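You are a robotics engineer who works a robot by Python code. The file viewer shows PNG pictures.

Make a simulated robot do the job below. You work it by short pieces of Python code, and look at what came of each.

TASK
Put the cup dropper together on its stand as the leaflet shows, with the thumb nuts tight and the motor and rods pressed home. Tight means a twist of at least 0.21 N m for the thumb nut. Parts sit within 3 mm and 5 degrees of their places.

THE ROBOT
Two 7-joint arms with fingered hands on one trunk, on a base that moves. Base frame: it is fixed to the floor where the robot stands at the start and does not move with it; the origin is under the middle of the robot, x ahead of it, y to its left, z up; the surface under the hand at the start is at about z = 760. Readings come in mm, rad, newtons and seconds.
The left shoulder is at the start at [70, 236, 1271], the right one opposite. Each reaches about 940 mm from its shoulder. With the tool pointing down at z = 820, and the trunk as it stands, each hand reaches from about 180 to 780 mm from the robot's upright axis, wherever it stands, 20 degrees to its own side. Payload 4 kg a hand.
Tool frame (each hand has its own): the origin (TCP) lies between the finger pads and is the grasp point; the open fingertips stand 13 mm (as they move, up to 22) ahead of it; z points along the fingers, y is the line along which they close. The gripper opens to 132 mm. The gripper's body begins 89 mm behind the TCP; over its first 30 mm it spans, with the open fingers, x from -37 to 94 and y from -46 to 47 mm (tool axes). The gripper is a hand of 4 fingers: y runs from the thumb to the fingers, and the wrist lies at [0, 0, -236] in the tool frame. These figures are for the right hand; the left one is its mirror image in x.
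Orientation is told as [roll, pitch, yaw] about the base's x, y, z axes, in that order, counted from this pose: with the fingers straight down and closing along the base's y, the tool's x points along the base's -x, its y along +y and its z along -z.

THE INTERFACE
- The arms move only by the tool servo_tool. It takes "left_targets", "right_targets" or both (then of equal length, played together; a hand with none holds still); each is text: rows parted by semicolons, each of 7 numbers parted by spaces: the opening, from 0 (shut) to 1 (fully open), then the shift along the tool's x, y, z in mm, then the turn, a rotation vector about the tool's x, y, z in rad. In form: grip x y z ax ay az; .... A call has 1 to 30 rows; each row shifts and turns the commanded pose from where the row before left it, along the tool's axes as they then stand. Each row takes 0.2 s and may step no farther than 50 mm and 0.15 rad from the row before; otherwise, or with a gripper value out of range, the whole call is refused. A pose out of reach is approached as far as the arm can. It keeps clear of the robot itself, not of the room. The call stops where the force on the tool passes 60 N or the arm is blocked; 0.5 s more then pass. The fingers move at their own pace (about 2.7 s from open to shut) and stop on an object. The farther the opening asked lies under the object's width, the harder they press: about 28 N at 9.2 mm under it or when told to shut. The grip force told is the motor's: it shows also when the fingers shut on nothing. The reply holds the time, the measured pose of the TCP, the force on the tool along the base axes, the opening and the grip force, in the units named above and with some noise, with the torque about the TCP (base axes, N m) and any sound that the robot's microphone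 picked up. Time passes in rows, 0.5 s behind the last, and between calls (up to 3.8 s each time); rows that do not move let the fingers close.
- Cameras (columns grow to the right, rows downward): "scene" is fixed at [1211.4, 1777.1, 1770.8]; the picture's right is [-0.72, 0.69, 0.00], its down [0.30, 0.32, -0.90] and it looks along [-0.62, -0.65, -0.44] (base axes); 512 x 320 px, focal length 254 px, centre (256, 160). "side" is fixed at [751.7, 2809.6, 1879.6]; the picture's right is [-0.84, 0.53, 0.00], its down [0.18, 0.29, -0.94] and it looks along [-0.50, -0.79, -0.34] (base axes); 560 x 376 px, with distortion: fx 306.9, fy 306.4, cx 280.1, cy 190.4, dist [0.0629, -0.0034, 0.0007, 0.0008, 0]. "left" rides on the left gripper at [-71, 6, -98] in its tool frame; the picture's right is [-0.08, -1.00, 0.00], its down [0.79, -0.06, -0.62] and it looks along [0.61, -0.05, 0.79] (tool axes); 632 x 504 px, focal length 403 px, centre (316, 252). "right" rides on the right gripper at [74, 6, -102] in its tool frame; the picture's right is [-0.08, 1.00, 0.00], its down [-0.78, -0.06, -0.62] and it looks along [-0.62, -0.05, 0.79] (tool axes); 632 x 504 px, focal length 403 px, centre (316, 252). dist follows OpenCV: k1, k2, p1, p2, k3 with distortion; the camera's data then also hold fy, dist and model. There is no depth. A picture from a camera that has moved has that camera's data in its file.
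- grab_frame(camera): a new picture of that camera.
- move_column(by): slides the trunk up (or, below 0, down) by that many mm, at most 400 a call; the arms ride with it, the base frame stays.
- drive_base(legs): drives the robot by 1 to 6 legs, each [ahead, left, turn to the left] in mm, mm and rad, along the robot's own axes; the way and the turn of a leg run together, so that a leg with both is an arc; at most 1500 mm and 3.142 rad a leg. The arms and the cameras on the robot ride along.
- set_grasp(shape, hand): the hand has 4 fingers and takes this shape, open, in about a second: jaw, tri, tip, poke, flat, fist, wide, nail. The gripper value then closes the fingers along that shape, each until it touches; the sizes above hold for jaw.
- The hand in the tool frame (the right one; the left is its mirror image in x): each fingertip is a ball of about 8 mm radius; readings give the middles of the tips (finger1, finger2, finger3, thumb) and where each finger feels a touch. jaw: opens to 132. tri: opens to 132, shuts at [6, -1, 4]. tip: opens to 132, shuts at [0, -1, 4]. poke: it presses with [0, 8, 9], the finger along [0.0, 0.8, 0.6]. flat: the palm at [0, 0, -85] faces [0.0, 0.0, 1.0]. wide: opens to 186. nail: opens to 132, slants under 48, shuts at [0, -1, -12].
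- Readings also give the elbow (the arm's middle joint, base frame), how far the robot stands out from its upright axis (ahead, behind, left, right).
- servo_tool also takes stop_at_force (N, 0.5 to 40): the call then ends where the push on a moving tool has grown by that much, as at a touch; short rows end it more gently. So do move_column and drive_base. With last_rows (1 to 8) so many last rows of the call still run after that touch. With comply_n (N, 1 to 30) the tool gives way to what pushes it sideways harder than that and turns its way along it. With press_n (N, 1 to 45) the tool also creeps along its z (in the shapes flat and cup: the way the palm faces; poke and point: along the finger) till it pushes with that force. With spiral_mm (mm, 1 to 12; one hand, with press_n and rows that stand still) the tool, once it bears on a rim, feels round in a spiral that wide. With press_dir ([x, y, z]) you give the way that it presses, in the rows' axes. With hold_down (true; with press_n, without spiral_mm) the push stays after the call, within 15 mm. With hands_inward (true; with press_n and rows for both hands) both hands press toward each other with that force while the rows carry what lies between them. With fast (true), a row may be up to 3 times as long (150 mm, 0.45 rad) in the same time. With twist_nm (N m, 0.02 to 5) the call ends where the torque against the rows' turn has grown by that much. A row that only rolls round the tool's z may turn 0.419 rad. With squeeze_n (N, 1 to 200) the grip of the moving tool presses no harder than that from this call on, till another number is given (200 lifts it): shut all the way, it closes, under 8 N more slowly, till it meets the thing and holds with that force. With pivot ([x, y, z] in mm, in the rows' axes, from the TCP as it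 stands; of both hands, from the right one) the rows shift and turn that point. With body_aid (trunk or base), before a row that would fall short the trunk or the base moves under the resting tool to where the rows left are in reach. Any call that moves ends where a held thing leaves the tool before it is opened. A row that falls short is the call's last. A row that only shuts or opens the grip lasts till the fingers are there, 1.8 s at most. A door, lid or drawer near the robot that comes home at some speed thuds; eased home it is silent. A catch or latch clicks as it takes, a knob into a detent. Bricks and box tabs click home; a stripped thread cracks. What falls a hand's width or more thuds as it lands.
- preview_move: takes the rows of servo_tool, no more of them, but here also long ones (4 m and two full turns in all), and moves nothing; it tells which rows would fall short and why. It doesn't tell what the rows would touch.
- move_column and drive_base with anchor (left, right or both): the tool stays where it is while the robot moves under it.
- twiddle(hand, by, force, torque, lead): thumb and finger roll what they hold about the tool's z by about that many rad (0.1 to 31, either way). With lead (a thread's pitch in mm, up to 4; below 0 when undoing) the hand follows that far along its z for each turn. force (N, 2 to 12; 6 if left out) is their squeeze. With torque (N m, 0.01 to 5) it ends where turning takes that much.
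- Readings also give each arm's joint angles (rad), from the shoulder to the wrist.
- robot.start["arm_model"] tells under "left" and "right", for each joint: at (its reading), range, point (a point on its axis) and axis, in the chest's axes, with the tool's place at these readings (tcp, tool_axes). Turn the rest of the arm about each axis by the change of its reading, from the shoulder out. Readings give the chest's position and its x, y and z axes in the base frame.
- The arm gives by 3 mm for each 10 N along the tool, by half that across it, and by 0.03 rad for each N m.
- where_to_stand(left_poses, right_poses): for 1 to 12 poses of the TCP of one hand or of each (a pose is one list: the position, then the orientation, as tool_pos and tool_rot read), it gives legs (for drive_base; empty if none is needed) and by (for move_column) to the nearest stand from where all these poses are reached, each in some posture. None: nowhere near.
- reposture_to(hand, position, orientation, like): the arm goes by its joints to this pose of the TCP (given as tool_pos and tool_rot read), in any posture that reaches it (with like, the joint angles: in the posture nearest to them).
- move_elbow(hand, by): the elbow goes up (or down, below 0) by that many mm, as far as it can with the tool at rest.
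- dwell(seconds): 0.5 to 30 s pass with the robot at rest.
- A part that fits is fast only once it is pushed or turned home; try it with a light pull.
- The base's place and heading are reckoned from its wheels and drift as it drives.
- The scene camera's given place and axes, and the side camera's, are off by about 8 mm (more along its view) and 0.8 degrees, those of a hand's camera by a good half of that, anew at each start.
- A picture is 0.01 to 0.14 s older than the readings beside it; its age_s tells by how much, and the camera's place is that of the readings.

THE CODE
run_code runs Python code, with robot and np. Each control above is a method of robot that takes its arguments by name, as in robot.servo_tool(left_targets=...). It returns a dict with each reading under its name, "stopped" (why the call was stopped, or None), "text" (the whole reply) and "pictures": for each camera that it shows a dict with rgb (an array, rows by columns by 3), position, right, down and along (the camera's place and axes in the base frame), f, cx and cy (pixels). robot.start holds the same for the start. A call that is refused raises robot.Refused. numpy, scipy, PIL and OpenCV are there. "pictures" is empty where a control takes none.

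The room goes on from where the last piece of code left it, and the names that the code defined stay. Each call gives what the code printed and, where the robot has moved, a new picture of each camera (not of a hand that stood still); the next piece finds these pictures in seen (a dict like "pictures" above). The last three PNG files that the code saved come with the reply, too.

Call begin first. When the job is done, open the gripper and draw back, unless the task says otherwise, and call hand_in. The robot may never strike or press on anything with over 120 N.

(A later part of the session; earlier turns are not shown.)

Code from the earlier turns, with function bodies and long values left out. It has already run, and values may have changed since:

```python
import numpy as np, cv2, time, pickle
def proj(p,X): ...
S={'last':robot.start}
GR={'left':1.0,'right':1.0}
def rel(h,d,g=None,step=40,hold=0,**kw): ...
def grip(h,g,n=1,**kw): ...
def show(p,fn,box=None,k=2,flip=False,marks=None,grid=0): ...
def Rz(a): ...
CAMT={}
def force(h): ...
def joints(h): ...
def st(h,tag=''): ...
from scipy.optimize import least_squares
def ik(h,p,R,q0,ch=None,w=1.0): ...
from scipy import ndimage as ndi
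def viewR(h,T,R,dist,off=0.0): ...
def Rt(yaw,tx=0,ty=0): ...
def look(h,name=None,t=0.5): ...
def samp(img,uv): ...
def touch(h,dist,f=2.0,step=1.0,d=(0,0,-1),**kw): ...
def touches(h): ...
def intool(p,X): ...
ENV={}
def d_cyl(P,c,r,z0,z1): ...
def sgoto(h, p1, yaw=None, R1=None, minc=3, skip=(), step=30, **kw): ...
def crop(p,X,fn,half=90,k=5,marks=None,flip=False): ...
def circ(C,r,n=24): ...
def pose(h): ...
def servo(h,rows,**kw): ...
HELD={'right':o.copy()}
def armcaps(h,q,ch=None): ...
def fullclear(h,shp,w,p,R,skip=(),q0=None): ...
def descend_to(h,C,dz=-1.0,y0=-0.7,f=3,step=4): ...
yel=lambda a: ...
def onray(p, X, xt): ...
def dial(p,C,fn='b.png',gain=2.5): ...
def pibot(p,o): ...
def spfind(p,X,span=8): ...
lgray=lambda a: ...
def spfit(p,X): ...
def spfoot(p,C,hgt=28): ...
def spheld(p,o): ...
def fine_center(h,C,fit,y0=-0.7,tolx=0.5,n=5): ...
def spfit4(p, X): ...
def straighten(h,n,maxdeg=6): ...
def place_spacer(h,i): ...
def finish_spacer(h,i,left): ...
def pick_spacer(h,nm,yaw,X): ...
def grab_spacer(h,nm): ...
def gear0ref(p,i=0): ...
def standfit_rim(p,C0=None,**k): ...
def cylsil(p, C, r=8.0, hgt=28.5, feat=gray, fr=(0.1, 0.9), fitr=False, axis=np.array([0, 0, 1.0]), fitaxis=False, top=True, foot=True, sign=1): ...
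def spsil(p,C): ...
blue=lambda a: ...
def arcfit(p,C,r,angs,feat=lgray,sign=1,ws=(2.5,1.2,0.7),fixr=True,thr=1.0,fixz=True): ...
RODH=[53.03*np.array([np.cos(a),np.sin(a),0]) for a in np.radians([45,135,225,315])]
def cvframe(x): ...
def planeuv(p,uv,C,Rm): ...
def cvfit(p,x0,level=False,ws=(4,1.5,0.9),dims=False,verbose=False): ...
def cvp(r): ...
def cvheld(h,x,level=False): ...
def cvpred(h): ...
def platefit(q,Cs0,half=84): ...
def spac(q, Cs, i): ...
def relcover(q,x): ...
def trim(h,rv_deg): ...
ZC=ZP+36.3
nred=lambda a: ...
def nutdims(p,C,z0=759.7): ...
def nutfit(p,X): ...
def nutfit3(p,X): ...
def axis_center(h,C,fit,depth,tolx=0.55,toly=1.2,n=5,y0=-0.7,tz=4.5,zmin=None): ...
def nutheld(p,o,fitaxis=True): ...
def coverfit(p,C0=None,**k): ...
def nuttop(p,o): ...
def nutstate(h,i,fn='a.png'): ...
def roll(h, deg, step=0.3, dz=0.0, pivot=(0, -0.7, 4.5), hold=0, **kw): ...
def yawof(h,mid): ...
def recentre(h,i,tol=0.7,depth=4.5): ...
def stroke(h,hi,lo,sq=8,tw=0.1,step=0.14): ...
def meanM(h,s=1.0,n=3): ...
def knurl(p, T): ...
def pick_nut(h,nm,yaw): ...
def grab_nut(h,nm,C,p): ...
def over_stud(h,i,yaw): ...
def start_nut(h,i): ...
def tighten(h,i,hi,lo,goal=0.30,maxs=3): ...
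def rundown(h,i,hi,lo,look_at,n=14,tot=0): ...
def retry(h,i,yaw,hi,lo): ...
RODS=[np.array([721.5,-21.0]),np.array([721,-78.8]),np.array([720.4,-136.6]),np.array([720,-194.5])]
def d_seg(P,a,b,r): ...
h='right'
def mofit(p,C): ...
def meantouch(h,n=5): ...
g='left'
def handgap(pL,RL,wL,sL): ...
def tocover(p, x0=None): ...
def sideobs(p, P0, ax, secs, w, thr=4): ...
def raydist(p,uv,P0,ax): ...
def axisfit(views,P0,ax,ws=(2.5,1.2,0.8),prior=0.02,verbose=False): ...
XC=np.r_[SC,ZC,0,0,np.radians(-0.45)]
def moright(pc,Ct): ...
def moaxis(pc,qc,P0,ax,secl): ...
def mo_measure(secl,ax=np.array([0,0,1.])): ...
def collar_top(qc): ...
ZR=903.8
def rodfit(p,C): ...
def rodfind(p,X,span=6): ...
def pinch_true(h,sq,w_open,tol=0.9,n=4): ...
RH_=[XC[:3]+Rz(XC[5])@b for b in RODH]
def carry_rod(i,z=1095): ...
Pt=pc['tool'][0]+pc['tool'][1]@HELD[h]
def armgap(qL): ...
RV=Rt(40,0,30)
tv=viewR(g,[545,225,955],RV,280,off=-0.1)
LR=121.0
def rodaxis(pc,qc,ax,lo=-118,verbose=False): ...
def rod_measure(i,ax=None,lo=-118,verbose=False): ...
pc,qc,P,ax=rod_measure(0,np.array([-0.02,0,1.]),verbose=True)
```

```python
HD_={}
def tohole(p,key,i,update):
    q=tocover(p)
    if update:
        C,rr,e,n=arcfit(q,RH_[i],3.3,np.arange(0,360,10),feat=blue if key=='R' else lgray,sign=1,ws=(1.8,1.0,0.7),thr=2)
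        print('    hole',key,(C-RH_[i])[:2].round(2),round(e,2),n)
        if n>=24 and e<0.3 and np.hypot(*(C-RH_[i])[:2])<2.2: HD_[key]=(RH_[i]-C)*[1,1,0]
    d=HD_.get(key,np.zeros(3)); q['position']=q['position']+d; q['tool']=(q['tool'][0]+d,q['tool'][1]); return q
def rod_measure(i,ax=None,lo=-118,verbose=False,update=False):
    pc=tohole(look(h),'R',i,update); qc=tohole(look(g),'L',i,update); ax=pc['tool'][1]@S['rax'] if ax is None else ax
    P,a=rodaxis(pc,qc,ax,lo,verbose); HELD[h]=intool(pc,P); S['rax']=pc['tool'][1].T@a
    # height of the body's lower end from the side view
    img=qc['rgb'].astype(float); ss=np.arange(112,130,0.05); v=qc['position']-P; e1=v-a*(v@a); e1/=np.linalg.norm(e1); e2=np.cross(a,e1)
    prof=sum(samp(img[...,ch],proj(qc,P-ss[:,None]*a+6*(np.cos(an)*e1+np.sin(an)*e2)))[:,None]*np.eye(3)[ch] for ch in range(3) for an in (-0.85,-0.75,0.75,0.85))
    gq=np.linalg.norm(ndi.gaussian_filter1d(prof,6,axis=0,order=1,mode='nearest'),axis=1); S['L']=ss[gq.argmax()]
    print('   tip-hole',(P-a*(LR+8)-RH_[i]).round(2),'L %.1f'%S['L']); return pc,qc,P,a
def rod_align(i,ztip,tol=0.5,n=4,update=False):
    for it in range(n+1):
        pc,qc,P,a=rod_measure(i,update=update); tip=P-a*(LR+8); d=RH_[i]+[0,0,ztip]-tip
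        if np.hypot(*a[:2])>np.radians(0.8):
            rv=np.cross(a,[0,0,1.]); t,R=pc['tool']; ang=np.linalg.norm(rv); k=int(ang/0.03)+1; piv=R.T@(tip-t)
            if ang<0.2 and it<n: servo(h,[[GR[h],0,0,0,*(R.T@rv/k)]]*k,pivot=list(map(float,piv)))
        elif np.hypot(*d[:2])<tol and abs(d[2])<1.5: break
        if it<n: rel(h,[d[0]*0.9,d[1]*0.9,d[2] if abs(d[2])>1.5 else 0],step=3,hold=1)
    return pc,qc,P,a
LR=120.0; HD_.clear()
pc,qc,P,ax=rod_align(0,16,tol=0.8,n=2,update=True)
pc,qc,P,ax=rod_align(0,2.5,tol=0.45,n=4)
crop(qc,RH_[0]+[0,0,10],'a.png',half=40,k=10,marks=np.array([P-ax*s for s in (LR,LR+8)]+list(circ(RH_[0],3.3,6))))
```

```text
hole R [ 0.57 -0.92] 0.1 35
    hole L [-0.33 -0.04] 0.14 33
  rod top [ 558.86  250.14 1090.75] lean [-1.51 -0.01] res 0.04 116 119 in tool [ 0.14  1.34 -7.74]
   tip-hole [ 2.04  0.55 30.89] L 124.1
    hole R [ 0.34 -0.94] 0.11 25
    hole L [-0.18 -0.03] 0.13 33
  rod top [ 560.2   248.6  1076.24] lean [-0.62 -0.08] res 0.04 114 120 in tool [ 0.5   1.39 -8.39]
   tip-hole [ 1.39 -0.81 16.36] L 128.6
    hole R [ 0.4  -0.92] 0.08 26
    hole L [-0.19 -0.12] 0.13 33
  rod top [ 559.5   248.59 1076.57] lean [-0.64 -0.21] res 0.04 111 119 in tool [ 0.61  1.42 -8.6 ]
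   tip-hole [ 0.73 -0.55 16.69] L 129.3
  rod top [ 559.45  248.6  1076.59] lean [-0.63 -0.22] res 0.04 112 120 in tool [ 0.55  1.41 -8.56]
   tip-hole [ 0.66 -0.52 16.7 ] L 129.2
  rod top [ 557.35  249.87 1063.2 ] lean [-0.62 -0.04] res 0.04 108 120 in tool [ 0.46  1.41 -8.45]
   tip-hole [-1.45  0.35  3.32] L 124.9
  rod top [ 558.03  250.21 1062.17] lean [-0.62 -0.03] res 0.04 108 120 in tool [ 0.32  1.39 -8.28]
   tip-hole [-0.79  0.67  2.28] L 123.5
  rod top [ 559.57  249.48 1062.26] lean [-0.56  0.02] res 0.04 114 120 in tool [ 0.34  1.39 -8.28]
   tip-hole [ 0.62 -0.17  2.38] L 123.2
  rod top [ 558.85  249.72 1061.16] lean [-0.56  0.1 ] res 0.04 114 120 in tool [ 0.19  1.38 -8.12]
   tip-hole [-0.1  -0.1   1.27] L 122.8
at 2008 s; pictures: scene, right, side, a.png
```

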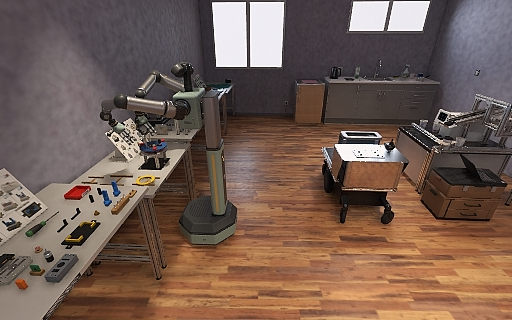

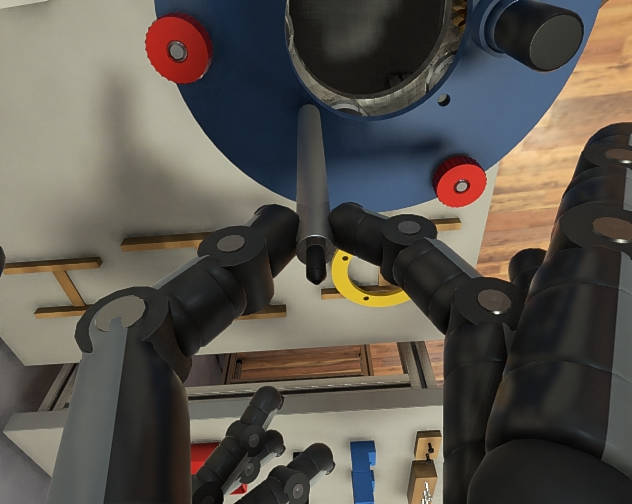

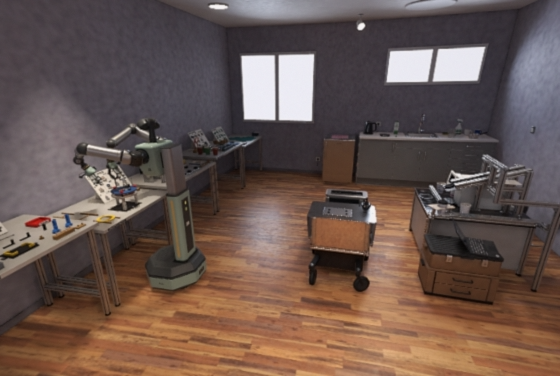

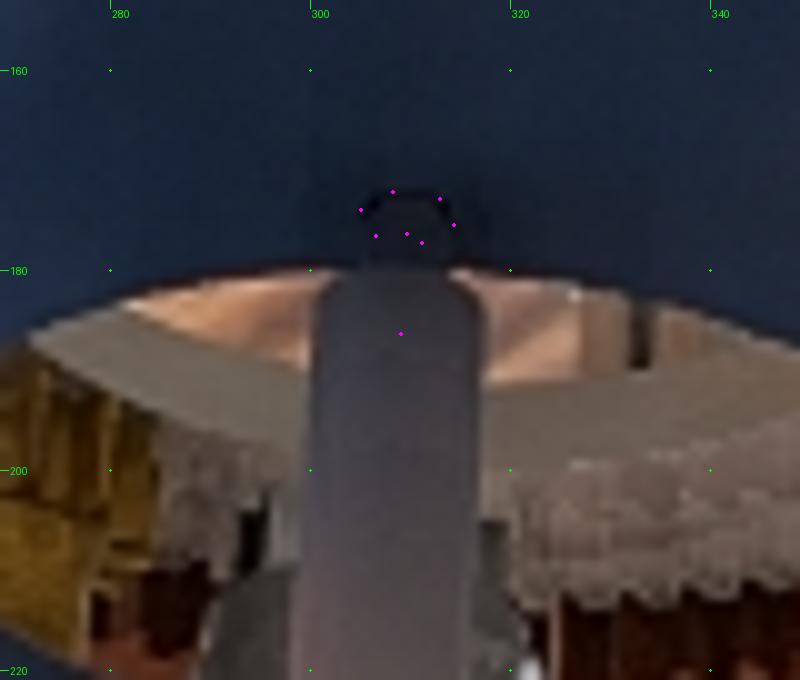

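```python
r=touch(h,11,f=3,step=0.7); st(h); print(touches(h))
pc,qc,P,ax=rod_measure(0)
crop(qc,RH_[0]+[0,0,10],'a.png',half=40,k=10,marks=circ(RH_[0],6,12))
```

```text
[msg] heard: snap
  STOP: stopped in row 15 (right hand): the force on the tool changed by as mu
 r t 2011.3 p [ 560.   250.9 1042.3] rpy(deg) [ 1.2  0.1 89.7] F [ 0.  -1.7 -0.1] M [-0.    0.04 -0.01] w 8.9 ff 10.1 stop stopped in row 15 (right hand): the force on the tool changed by as much as was asked; the commanded pose now lies on the row's line, as far along as the tool got
[None, [0.4, 5.3, 3.9], None, [0.1, -6.7, 2.7]]
  rod top [ 560.53  250.38 1053.28] lean [0.11 0.32] res 0.04 112 120 in tool [ 0.06 -0.3  -8.58]
   tip-hole [ 0.09  0.06 -6.61] L 120.3
at 2012 s; pictures: scene, right, side, a.png
```

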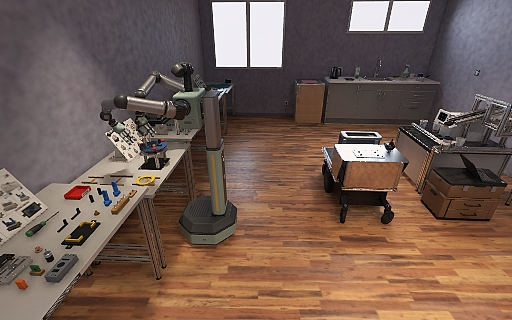

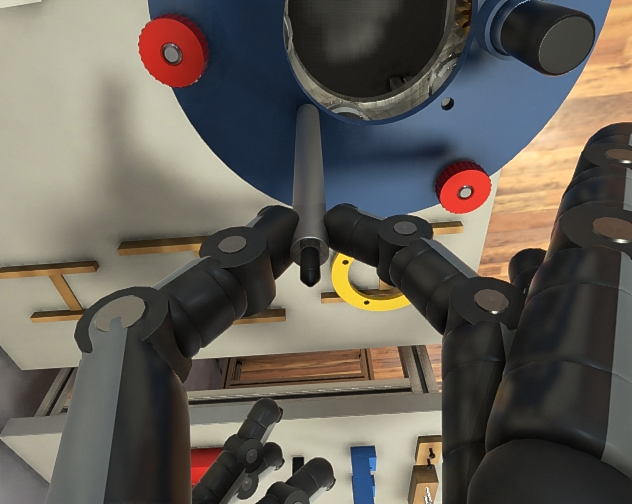

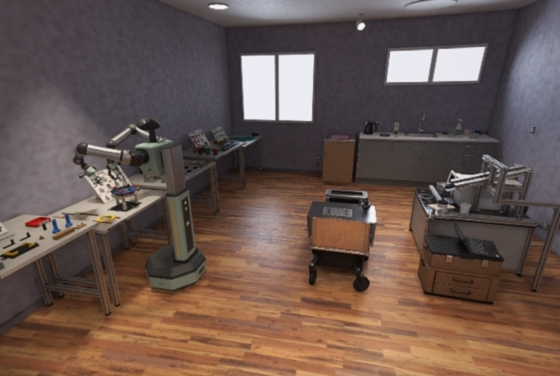

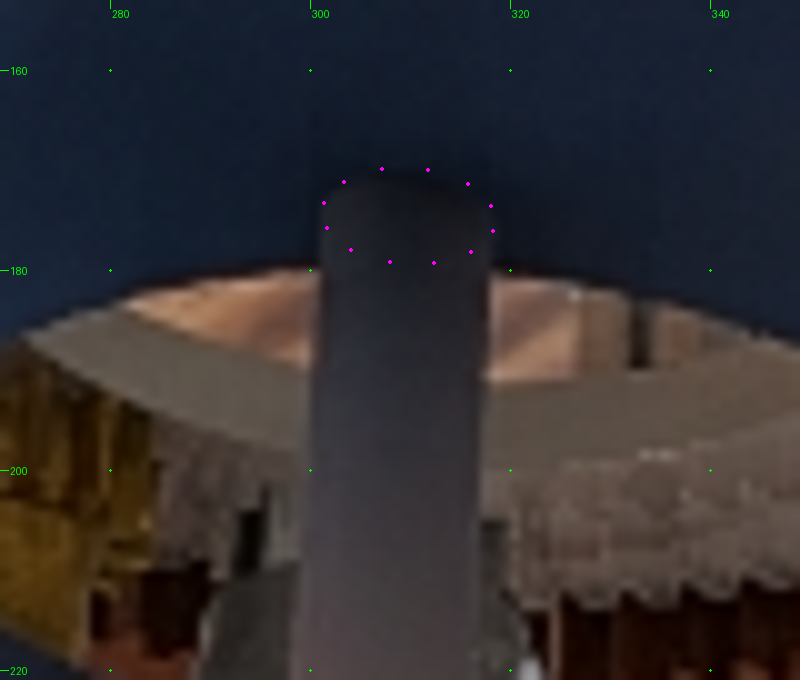

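```python
def rod_finish(i):
    r=touch(h,4,f=7,step=0.6); F1=force(h)
    for k in range(6):
        rel(h,[0,0,0.8],step=0.4,hold=3)
        if force(h)[2]<-2.5: break
    print('  after push',F1,'pull',force(h)); ok=force(h)[2]<-2.5
    rel(h,[0,0,-0.8],step=0.4,hold=1)
    if not ok: raise RuntimeError('rod not fast')
    grip(h,24/132,4); r=rel(h,[0,0,48],step=6,stop_at_force=3)
    ENV['prod%d'%i]=(d_cyl,RH_[i][:2],6.5,ZC,ZC+137)
    t,R=pose(h); sgoto(h,[t[0],t[1],1125],90,step=15,minc=0)
def pick_rod(k,X=None):
    X=np.r_[RODS[k],ZR] if X is None else X
    sgoto(h,[600,60,1125],90,step=30); sgoto(h,[X[0],X[1],1020],90,step=30); sgoto(h,[X[0],X[1],948],90,step=12); grip(h,26/132,1)
    p=look(h); C,e=rodfind(p,X); print(C,e)
    if e[0]>0.2 or np.hypot(*(C-X)[:2])>5: crop(p,C,'a.png',marks=circ(C,6,12)); raise RuntimeError('not found')
    descend_to(h,C,dz=18,step=5); p=look(h); C,e=rodfind(p,C,3); print(C,e)
    descend_to(h,C,dz=-7.5,step=3); p,C=axis_center(h,C,lambda p,C:rodfind(p,C,3),12.0); crop(p,C,'a.png',half=80,k=6,marks=np.vstack([circ(C,3,8),circ(C,6,12)])); return p,C
def grab_rod(k,C):
    ax_,off=pinch_true(h,10,22,tol=1.0)
    p=look(h); C,e=rodfind(p,C,5); C=onray(p,C,ax_); C,e=rodfit(p,C); HELD[h]=intool(p,C); print(HELD[h],e)
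    if abs(off)>1.4: raise RuntimeError('off centre')
    r=rel(h,[0,0,30],step=3,stop_at_force=5); st(h); print(touches(h)); ENV.pop('rod%d'%k)
    if r['stopped']: raise RuntimeError('stuck')
rod_finish(0)
p,C=pick_rod(2,np.array([719.7,-135.6,ZR]))
```

```text
STOP: stopped in row 7 (right hand): the force on the tool changed by as muc
  after push [-0.98 -0.59  2.  ] pull [-0.06 -0.64 -3.1 ]
[ 719.79 -135.9   903.8 ] (np.float64(0.14), 37, np.float64(6.12))
[ 720.03 -136.53  903.8 ] (np.float64(0.07), 37, np.float64(6.09))
  C [ 720.01 -133.87  903.8 ] off [-1.86 -0.77  0.01] dz -0.0 (np.float64(0.05), 37, np.float64(6.13))
  C [ 719.24 -134.59  903.8 ] off [ 0.28  0.39 -0.  ] dz 0.3 (np.float64(0.05), 37, np.float64(6.11))
at 2040 s; pictures: scene, right, side, a.png
```

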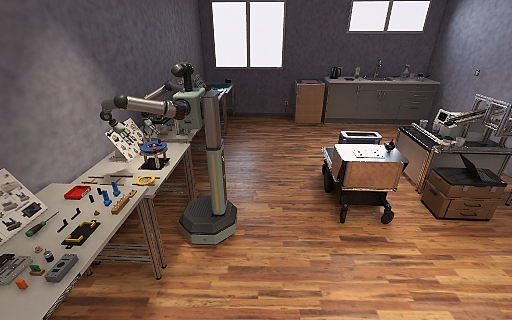

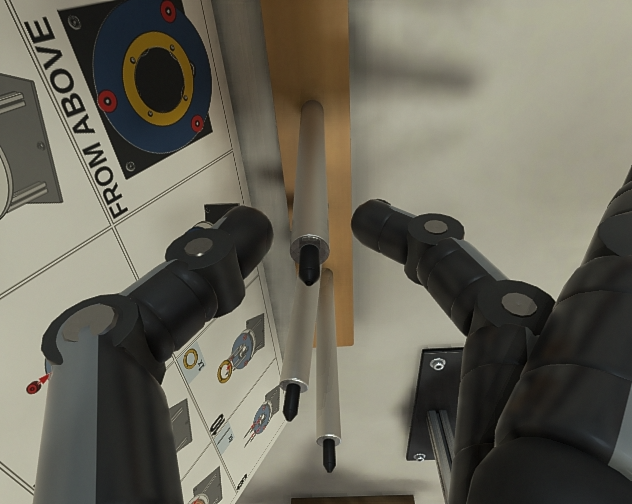

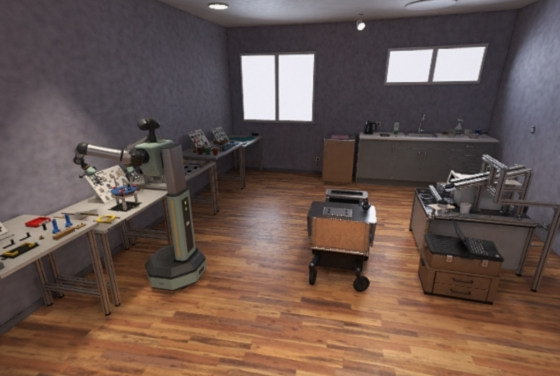

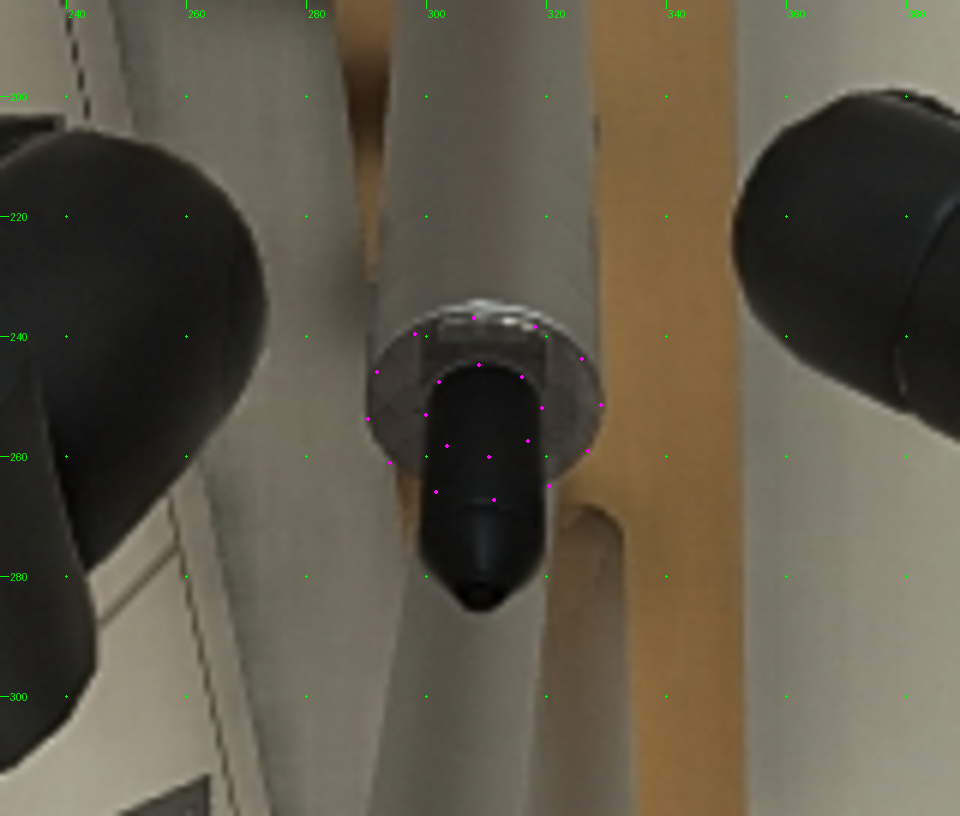

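```python
import inspect
print(pose('right'), C)
```

```text
(array([ 718.93, -134.32,  895.97]), array([[-0., -1.,  0.],
       [-1.,  0.,  0.],
       [-0., -0., -1.]])) [ 719.24 -134.59  903.8 ]
at 2040 s; pictures: none, as the robot has not moved
```

```python
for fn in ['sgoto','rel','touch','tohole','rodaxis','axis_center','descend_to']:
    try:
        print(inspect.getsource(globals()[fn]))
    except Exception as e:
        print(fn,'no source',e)
grab_rod(2,C)
```

```text
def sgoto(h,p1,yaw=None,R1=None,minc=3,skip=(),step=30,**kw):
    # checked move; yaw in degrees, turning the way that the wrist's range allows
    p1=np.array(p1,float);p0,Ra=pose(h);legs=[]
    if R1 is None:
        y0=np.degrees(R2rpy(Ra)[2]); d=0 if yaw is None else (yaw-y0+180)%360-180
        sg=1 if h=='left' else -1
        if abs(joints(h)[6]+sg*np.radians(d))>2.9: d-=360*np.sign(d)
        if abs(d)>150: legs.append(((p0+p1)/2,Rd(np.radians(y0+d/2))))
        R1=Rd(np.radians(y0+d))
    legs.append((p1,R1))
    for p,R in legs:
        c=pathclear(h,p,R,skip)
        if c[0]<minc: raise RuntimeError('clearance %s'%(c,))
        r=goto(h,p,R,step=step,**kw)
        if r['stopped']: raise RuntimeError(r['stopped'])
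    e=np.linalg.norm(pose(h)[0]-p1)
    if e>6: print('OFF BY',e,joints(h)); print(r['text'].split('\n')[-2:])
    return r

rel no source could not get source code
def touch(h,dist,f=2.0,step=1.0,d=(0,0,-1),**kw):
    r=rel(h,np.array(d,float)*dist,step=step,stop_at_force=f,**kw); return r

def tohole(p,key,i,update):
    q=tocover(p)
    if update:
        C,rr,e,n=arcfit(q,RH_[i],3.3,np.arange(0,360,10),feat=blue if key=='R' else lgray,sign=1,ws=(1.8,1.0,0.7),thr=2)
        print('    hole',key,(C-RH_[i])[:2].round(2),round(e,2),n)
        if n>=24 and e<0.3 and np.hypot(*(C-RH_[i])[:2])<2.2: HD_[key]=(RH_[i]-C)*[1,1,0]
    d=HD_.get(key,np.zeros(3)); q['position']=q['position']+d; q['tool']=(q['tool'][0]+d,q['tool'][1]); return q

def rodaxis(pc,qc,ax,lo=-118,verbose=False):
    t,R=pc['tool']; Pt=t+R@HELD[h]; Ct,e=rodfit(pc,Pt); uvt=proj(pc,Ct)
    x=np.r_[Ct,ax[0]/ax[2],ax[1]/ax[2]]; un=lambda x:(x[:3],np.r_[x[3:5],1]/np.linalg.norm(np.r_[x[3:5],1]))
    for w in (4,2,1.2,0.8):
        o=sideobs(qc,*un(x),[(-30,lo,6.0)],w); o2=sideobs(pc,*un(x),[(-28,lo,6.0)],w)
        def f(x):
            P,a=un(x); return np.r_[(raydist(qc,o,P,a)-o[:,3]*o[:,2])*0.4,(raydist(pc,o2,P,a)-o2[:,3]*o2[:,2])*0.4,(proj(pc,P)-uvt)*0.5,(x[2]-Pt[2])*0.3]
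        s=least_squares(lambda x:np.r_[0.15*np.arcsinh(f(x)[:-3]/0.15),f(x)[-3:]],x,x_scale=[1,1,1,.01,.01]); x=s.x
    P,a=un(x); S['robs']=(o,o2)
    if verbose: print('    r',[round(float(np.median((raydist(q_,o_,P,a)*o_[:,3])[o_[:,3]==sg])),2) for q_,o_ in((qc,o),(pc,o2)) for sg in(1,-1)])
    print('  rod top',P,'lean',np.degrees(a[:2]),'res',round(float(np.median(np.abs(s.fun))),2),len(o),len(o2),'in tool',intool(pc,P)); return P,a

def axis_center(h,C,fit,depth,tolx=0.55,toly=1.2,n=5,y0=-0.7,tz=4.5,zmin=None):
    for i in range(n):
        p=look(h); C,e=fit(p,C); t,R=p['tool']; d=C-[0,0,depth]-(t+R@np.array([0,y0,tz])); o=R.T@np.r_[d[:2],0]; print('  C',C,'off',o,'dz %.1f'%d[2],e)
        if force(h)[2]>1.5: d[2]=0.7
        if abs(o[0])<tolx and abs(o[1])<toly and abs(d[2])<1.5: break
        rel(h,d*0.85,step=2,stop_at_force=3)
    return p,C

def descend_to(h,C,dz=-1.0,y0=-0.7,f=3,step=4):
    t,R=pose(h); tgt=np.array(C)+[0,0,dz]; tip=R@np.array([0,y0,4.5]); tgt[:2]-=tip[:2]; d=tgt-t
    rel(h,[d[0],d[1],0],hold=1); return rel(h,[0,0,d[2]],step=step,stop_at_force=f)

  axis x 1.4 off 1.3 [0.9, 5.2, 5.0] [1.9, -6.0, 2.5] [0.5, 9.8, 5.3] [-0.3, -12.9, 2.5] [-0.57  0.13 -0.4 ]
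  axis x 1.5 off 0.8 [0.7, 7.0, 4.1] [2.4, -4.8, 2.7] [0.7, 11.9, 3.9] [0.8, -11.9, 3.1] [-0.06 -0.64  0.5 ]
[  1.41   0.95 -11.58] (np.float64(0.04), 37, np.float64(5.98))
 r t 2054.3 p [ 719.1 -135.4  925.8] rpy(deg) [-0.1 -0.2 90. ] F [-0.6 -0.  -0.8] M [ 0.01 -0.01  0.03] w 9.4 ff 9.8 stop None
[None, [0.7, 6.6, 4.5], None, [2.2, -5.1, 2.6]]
at 2054 s; pictures: scene, right, side
```

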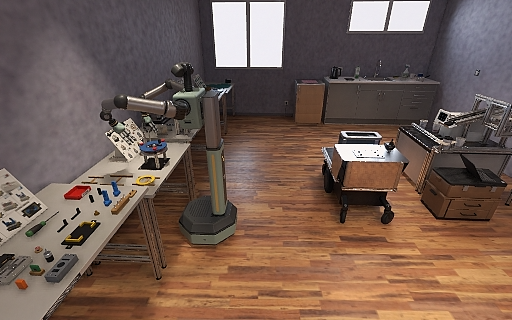

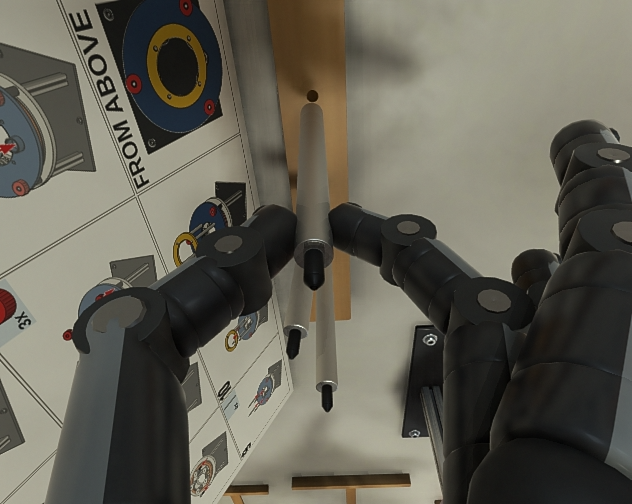

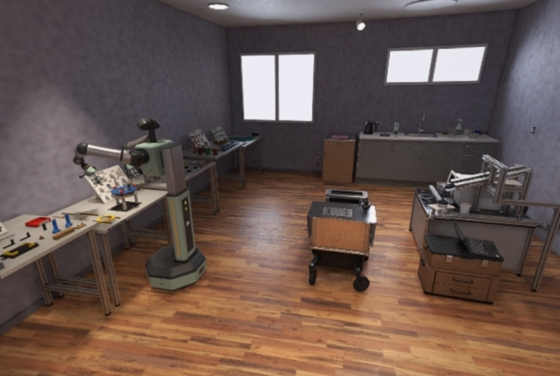

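```python
carry_rod(3,z=1080)
HD_.clear(); pc,qc,P,a=rod_measure(3,np.array([0,0,1.]),update=True,verbose=True)
print(force(h),touches(h))
```

```text
gap 128.71745681267808
    hole R [-0.2  -0.35] 0.21 36
    hole L [-0.69 -0.48] 0.2 28
    r [5.99, 5.7, 5.99, 5.8]
  rod top [ 557.78  172.44 1091.6 ] lean [2.87 4.4 ] res 0.13 20 37 in tool [  1.52   2.64 -11.22]
   tip-hole [ -8.22 -12.01  32.25] L 118.2
[-0.83 -0.87  0.1 ] [None, [0.3, 7.1, 4.0], None, [2.7, -4.1, 3.6]]
at 2064 s; pictures: scene, right, side
```

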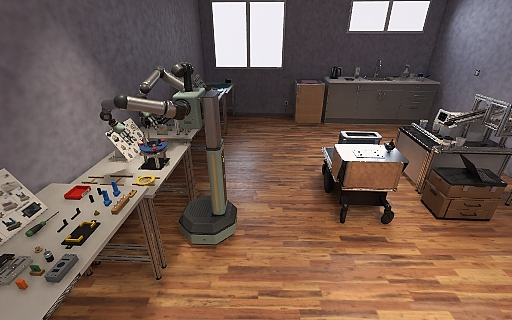

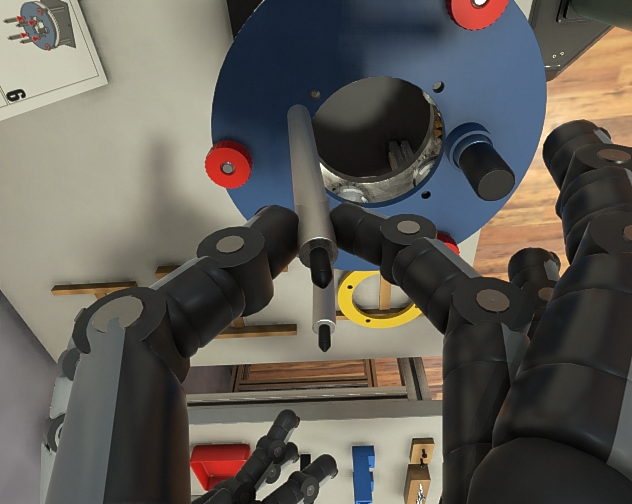

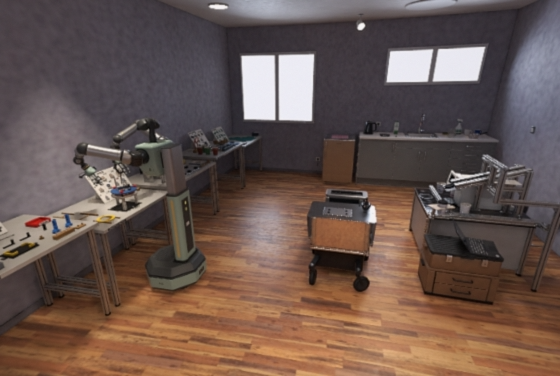

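```python
from PIL import Image
def rodover(i,pc,qc,P,a,name='a.png'):
    ims=[]
    for q in (qc,pc):
        im=np.ascontiguousarray(q['rgb']).copy()
        k=2; im=cv2.resize(im,None,fx=k,fy=k,interpolation=cv2.INTER_CUBIC)
        pts=np.vstack([P-s*a for s in np.arange(-15,LR+8.1,8)]+[RH_[i]])
        for u in proj(q,pts): cv2.circle(im,(int(round((u[0]+.5)*k-.5)),int(round((u[1]+.5)*k-.5))),2,(0,255,0),-1)
        ims.append(im)
    Image.fromarray(ims[0]).save(name)
import cv2
pc,qc,P,a=rod_align(3,16,tol=0.8,n=2,update=True)
rodover(3,pc,qc,P,a)
```

```text
hole R [-0.15 -0.3 ] 0.15 36
    hole L [-0.34 -0.37] 0.26 31
  rod top [ 557.72  171.63 1092.49] lean [ 4.76 11.84] res 0.12 101 31 in tool [  2.22   2.67 -11.99]
   tip-hole [-12.51 -29.44  35.81] L 127.4
    hole R [-0.4  -0.22] 0.1 36
    hole L [-0.22 -0.2 ] 0.16 19
  rod top [ 570.    198.36 1070.62] lean [ 7.13 11.71] res 0.11 97 41 in tool [  2.87   1.69 -12.84]
   tip-hole [-5.54 -2.42 14.45] L 123.1
    hole R [-0.37 -0.53] 0.08 36
    hole L [-0.28 -0.53] 0.29 13
  rod top [ 574.77  198.85 1074.03] lean [10.06 14.37] res 0.12 82 37 in tool [  4.09   1.68 -14.34]
   tip-hole [-7.31 -7.87 20.28] L 121.7
at 2071 s; pictures: scene, right, side, a.png
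```

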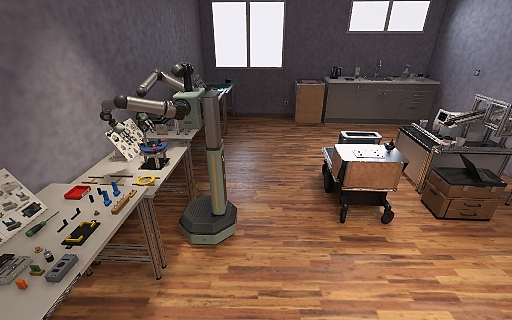

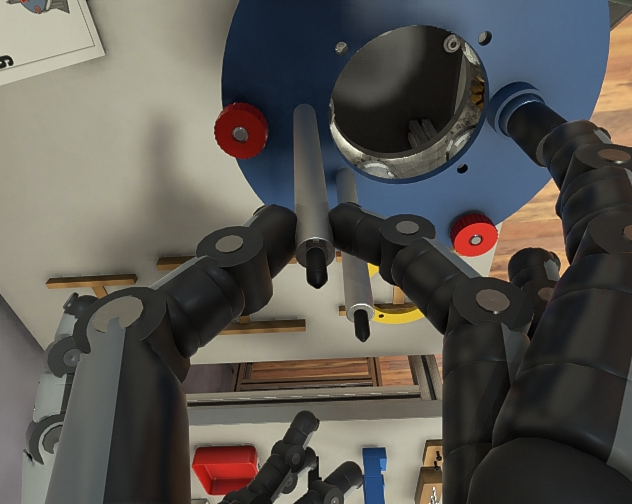

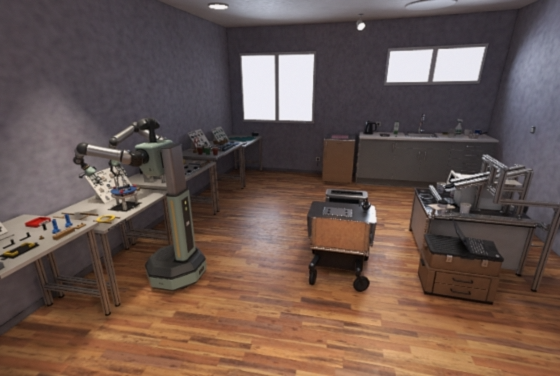

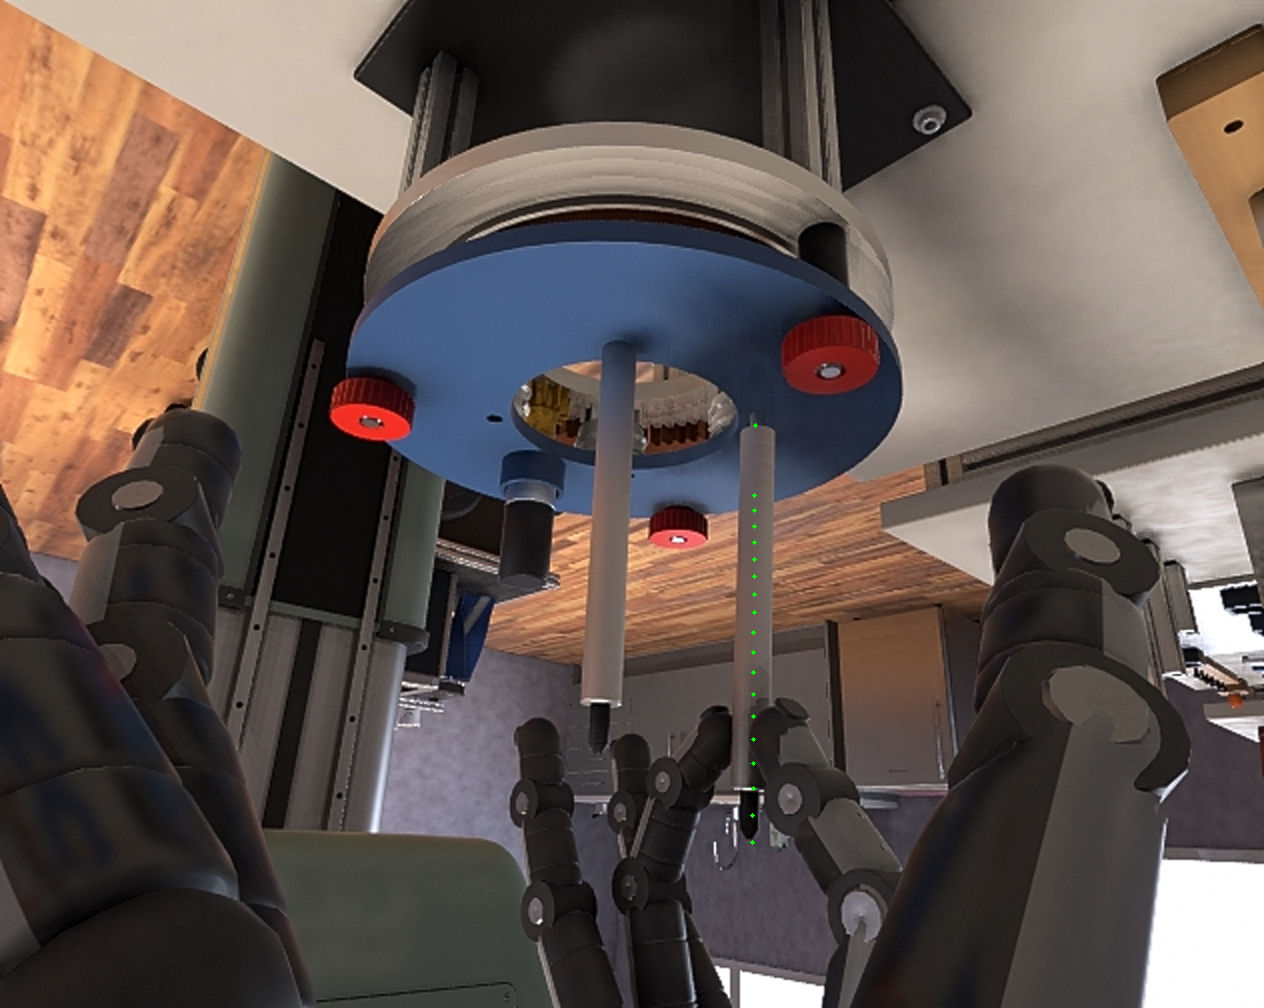

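```python
st(h); print(force(h),touches(h))
print(qc['position'],pc['position'],LR)
o,o2=S['robs']
def big(q,c,half,k,marks=[],name='a.png',cols=None):
    x0,y0=int(c[0]-half[0]),int(c[1]-half[1]); x0=max(x0,0); y0=max(y0,0)
    im=cv2.resize(np.ascontiguousarray(q['rgb'][y0:y0+2*half[1],x0:x0+2*half[0]]),None,fx=k,fy=k,interpolation=cv2.INTER_CUBIC)
    for j,m in enumerate(marks):
        for u in np.atleast_2d(m): cv2.circle(im,(int(round((u[0]-x0+.5)*k-.5)),int(round((u[1]-y0+.5)*k-.5))),2,[(0,255,0),(255,0,0),(255,255,0),(0,255,255)][j%4],-1)
    if name: Image.fromarray(im).save(name)
    return im
big(pc,(315,190),(70,120),4,[o2[:,:2],proj(pc,P-np.arange(0,130,10)[:,None]*a)],'a.png')
big(qc,(378,305),(70,125),4,[o[:,:2]],'b.png')
```

```text
r t 2070.8 p [ 576.7  203.  1060.7] rpy(deg) [-0.2 -0.2 89.8] F [0.2 0.2 0.3] M [-0.02  0.01  0.02] w 9.0 ff 10.3 stop None
[0.21 0.22 0.3 ] [None, [1.0, 6.1, 4.4], None, [2.0, -5.6, 2.9]]
[ 741.4   405.99 1087.6 ] [ 568.62  125.81 1164.42] 120.0
at 2071 s; pictures: a.png, b.png
```

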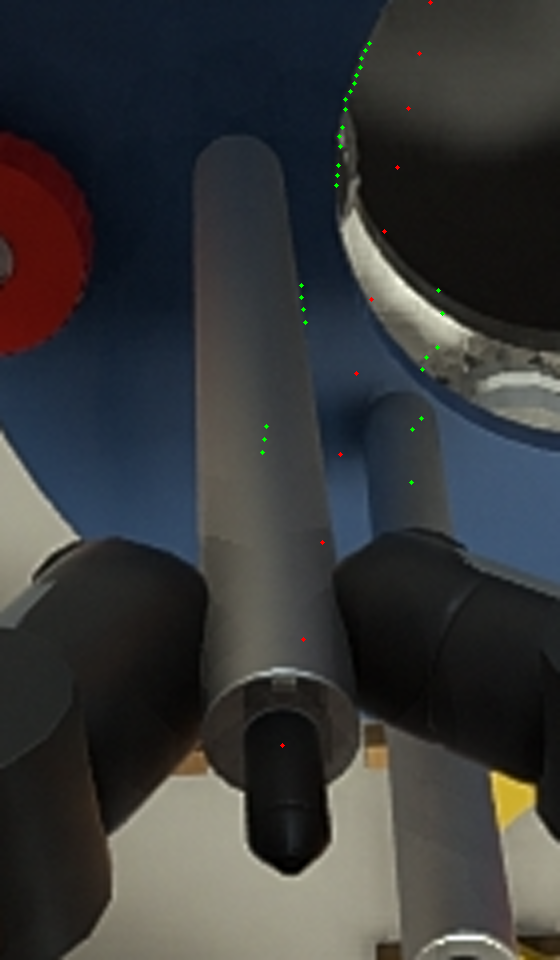

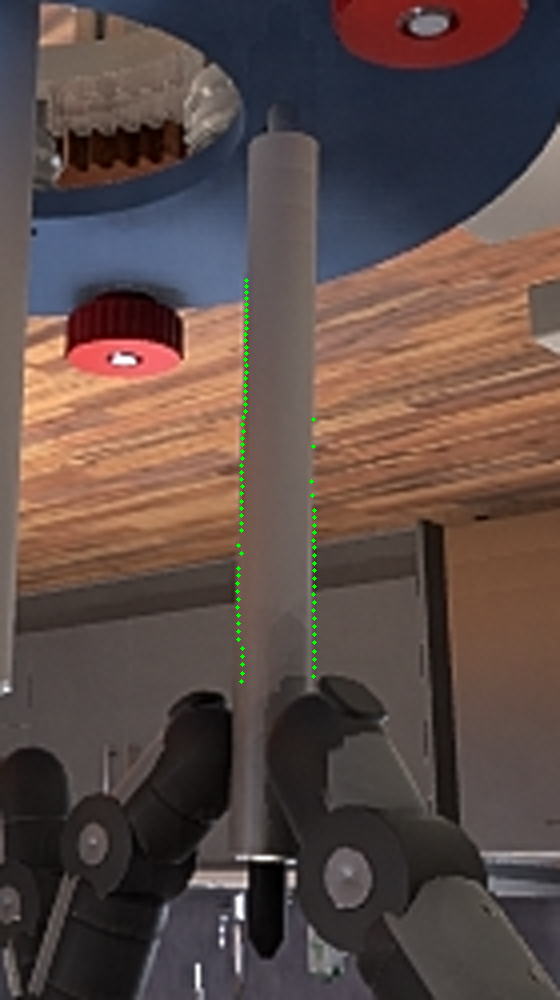

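```python
LB=121.0
def silpts(q,P,a,ss,r=6.0,dr=0.0):
    c=P+ss[:,None]*a; v=q['position']-P; vp=v-a*(v@a); D=np.linalg.norm(vp); e1=vp/D; e2=np.cross(a,e1); a0=np.arccos(r/D)
    return np.vstack([c+(r+dr)*(np.cos(a0)*e1+sg*np.sin(a0)*e2) for sg in (1,-1)])
def endpts(q,P,a,dr=0.0,angs=np.radians(np.arange(-70,71,10))):
    v=q['position']-P; vp=v-a*(v@a); e1=vp/np.linalg.norm(vp); e2=np.cross(a,e1)
    return P-a*(LB+dr)+(6+0*dr)*(np.cos(angs)[:,None]*e1+np.sin(angs)[:,None]*e2)
def blur(q,s=0.7):
    return np.stack([ndi.gaussian_filter(q['rgb'][...,c].astype(float),s) for c in range(3)],-1)
def edsc(q,im,A,B):
    ua,ub=proj(q,A),proj(q,B); d=np.sqrt(sum((samp(im[...,c],ua)-samp(im[...,c],ub))**2 for c in range(3))); return np.minimum(d,30).mean()
def rodcoarse(pc,qc,P,a0,span=9,step=0.3):
    ip,iq=blur(pc),blur(qc); ss=np.arange(-32,-120,-4.0); best=[]
    gs=np.radians(np.arange(-span,span+.01,step))
    for gx in gs:
        for gy in gs:
            a=np.r_[a0[:2]+[gx,gy],1]; a/=np.linalg.norm(a)
            s=edsc(pc,ip,silpts(pc,P,a,ss,dr=0.6),silpts(pc,P,a,ss,dr=-0.6))+0.6*edsc(pc,ip,endpts(pc,P,a,2.0),endpts(pc,P,a,-2.0))
            best.append((s,*a))
    best=np.array(best); return best[best[:,0].argmax()]
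p=tohole(look(h),'R',3,False); q=tohole(look(g),'L',3,False)
t,R=p['tool']; Ct,e=rodfit(p,t+R@np.array([1.4,1.7,-11.6])); print(Ct,e)
b=rodcoarse(p,q,Ct,np.array([0,0,1.])); print(b[0],np.degrees(b[1:3]))
a=b[1:]; ss=np.arange(-32,-120,-6.0)
big(p,(315,190),(70,120),4,[proj(p,silpts(p,Ct,a,ss)),proj(p,endpts(p,Ct,a))],'a.png')
big(q,(378,305),(70,125),4,[proj(q,silpts(q,Ct,a,ss)),proj(q,endpts(q,Ct,a)),proj(q,Ct)],'b.png')
```

```text
[ 574.84  201.1  1071.19] (np.float64(0.07), 37, np.float64(5.92))
42.35912470952595 [-3.  -0.3]
at 2072 s; pictures: scene, side, a.png, b.png
```

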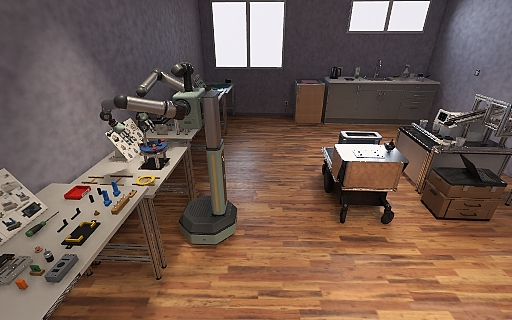

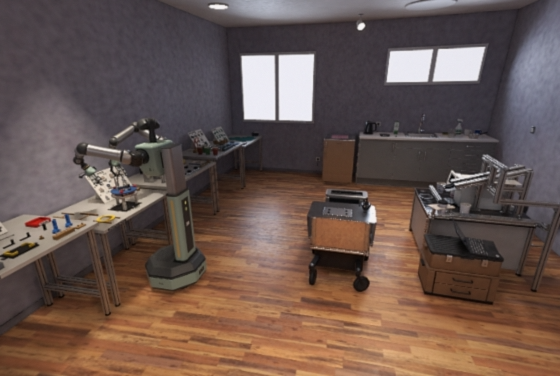

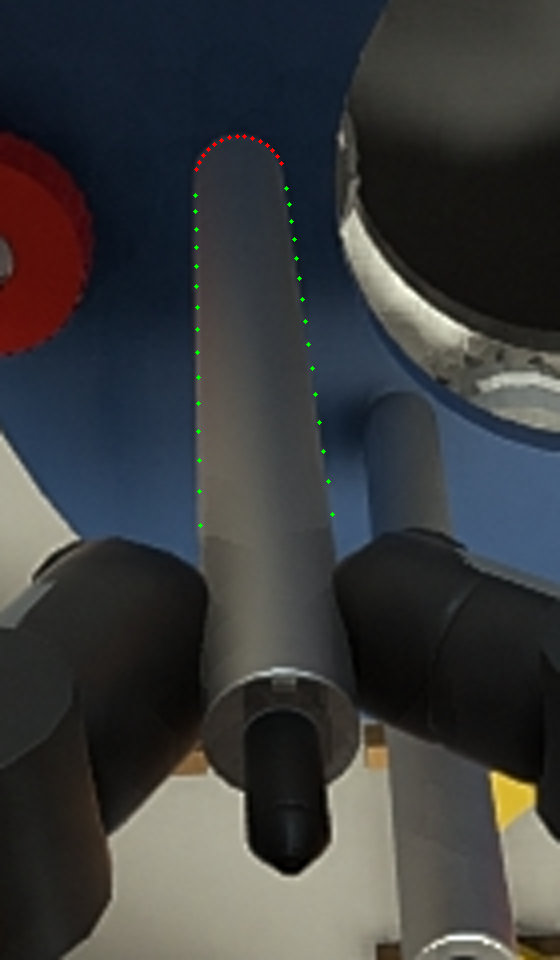

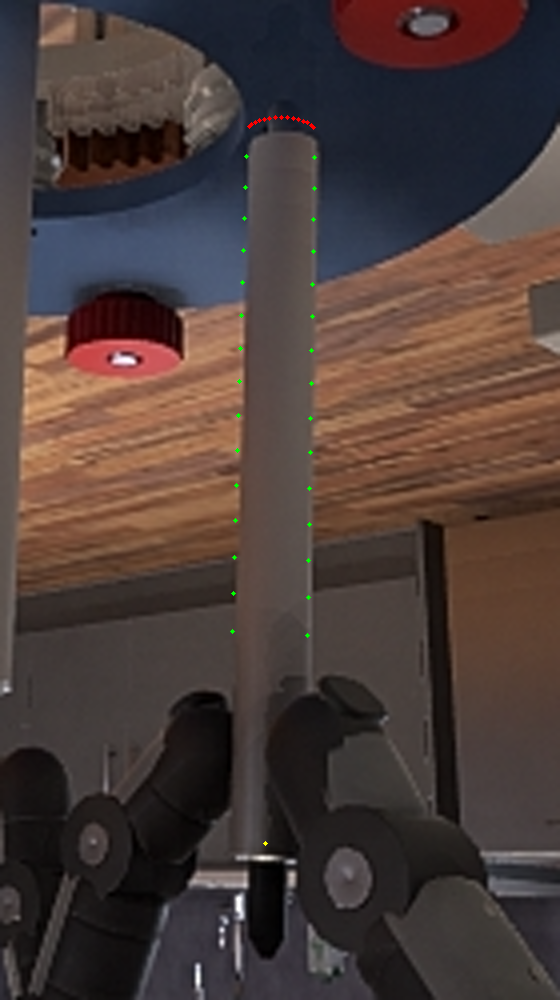

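```python
def endobs(q,P,a,w,thr=3):
    v=q['position']-P; vp=v-a*(v@a); e1=vp/np.linalg.norm(vp); e2=np.cross(a,e1); img=q['rgb'].astype(float); out=[]
    angs=np.radians([-65,-58,-51,-44,-38,38,44,51,58,65]) if q is not None and abs((v/np.linalg.norm(v))@a)<0.5 else np.radians(np.arange(-60,61,10))
    for an in angs:
        pad=12;k=int(w*10);rr=np.arange(-k-pad,k+pad+1)*0.1
        uv=proj(q,P+6*(np.cos(an)*e1+np.sin(an)*e2)-(LB+rr)[:,None]*a)
        gq=np.sqrt(sum(ndi.gaussian_filter1d(samp(img[...,ch],uv),3,order=1,mode='nearest')**2 for ch in range(3))/3)*10
        j=gq[pad:-pad].argmax()+pad
        if pad<j<len(rr)-pad-1 and gq[j]>thr: out.append((*uv[j],an))
    return np.array(out).reshape(-1,3)
def endres(q,o,P,a):
    if not len(o): return np.zeros(0)
    d=q['along']+((o[:,:1]-q['cx'])/q['f'])*q['right']+((o[:,1:2]-q['cy'])/q['f'])*q['down']; d/=np.linalg.norm(d,axis=1)[:,None]
    v=q['position']-P; vp=v-a*(v@a); e1=vp/np.linalg.norm(vp); e2=np.cross(a,e1)
    X=P-LB*a+6*(np.cos(o[:,2:3])*e1+np.sin(o[:,2:3])*e2); T=-np.sin(o[:,2:3])*e1+np.cos(o[:,2:3])*e2
    n=np.cross(d,T); n/=np.linalg.norm(n,axis=1)[:,None]; return ((X-q['position'])*n).sum(1)
def rodaxis(pc,qc,ax,lo=-118,verbose=False):
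    t,R=pc['tool']; Pt=t+R@HELD[h]; Ct,e=rodfit(pc,Pt); uvt=proj(pc,Ct)
    b=rodcoarse(pc,qc,Ct,ax,span=S.get('span',3),step=0.3); ax=b[1:]
    x=np.r_[Ct,ax[0]/ax[2],ax[1]/ax[2]]; un=lambda x:(x[:3],np.r_[x[3:5],1]/np.linalg.norm(np.r_[x[3:5],1]))
    for w,we in ((1.6,4),(1.2,2.5),(0.8,1.5)):
        o=sideobs(qc,*un(x),[(-30,lo,6.0)],w); o2=sideobs(pc,*un(x),[(-28,lo,6.0)],min(w,1.0),thr=3); e1=endobs(qc,*un(x),we); e2=endobs(pc,*un(x),2.5)
        def f(x):
            P,a=un(x); return np.r_[(raydist(qc,o,P,a)-o[:,3]*o[:,2])*0.4,(raydist(pc,o2,P,a)-o2[:,3]*o2[:,2])*0.4,endres(qc,e1,P,a)*0.5,endres(pc,e2,P,a)*0.4,(proj(pc,P)-uvt)*0.5,(x[2]-Pt[2])*0.15]
        s=least_squares(lambda x:np.r_[0.15*np.arcsinh(f(x)[:-3]/0.15),f(x)[-3:]],x,x_scale=[1,1,1,.01,.01]); x=s.x
    P,a=un(x); S['robs']=(o,o2,e1,e2)
    if verbose: print('    r',[round(float(np.median((raydist(q_,o_,P,a)*o_[:,3])[o_[:,3]==sg])),2) for q_,o_ in((qc,o),(pc,o2)) for sg in(1,-1)])
    print('  rod top',P,'lean',np.degrees(a[:2]),'res',round(float(np.median(np.abs(s.fun))),2),len(o),len(o2),'ends',len(e1),len(e2),[round(float(np.median(endres(q_,e_,P,a))),2) for q_,e_ in((qc,e1),(pc,e2)) if len(e_)],'in tool',intool(pc,P),'sc %.0f'%b[0]); return P,a
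def rodshow(pc,qc,P,a,i):
    ss=np.arange(-32,-120,-8.0); ims=[]
    for q in (pc,qc):
        c=proj(q,P-a*62); ims.append(big(q,c,(60,125),4,[proj(q,silpts(q,P,a,ss)),proj(q,endpts(q,P,a)),proj(q,np.array([P,P-a*(LB+8)])),proj(q,circ(RH_[i],3.3,8))],None))
    H=min(m.shape[0] for m in ims); Image.fromarray(np.hstack([m[:H] for m in ims])).save('a.png')
HELD[h]=np.array([2.5,1.7,-12.6])
pc,qc,P,a=rod_measure(3,b[1:],verbose=True); rodshow(pc,qc,P,a,3)
pc,qc,P,a=rod_measure(3,verbose=True); rodshow(pc,qc,P,a,3); print(HD_)
```

```text
r [6.01, 5.99, 5.9, 5.9]
  rod top [ 574.7   199.18 1073.8 ] lean [-3.07 -0.76] res 0.04 112 120 ends 10 13 [0.1, 0.07] in tool [  3.64   1.78 -14.01] sc 41
   tip-hole [21.95 26.28 14.1 ] L 120.9
    r [6.01, 6.09, 5.9, 6.0]
  rod top [ 574.7   199.19 1073.87] lean [-3.07 -0.72] res 0.04 112 120 ends 10 13 [0.02, 0.13] in tool [  3.62   1.77 -14.  ] sc 43
   tip-hole [21.96 26.2  14.17] L 120.9
{'R': array([0.37, 0.53, 0.  ]), 'L': array([0.34, 0.37, 0.  ])}
at 2074 s; pictures: scene, side, a.png
```

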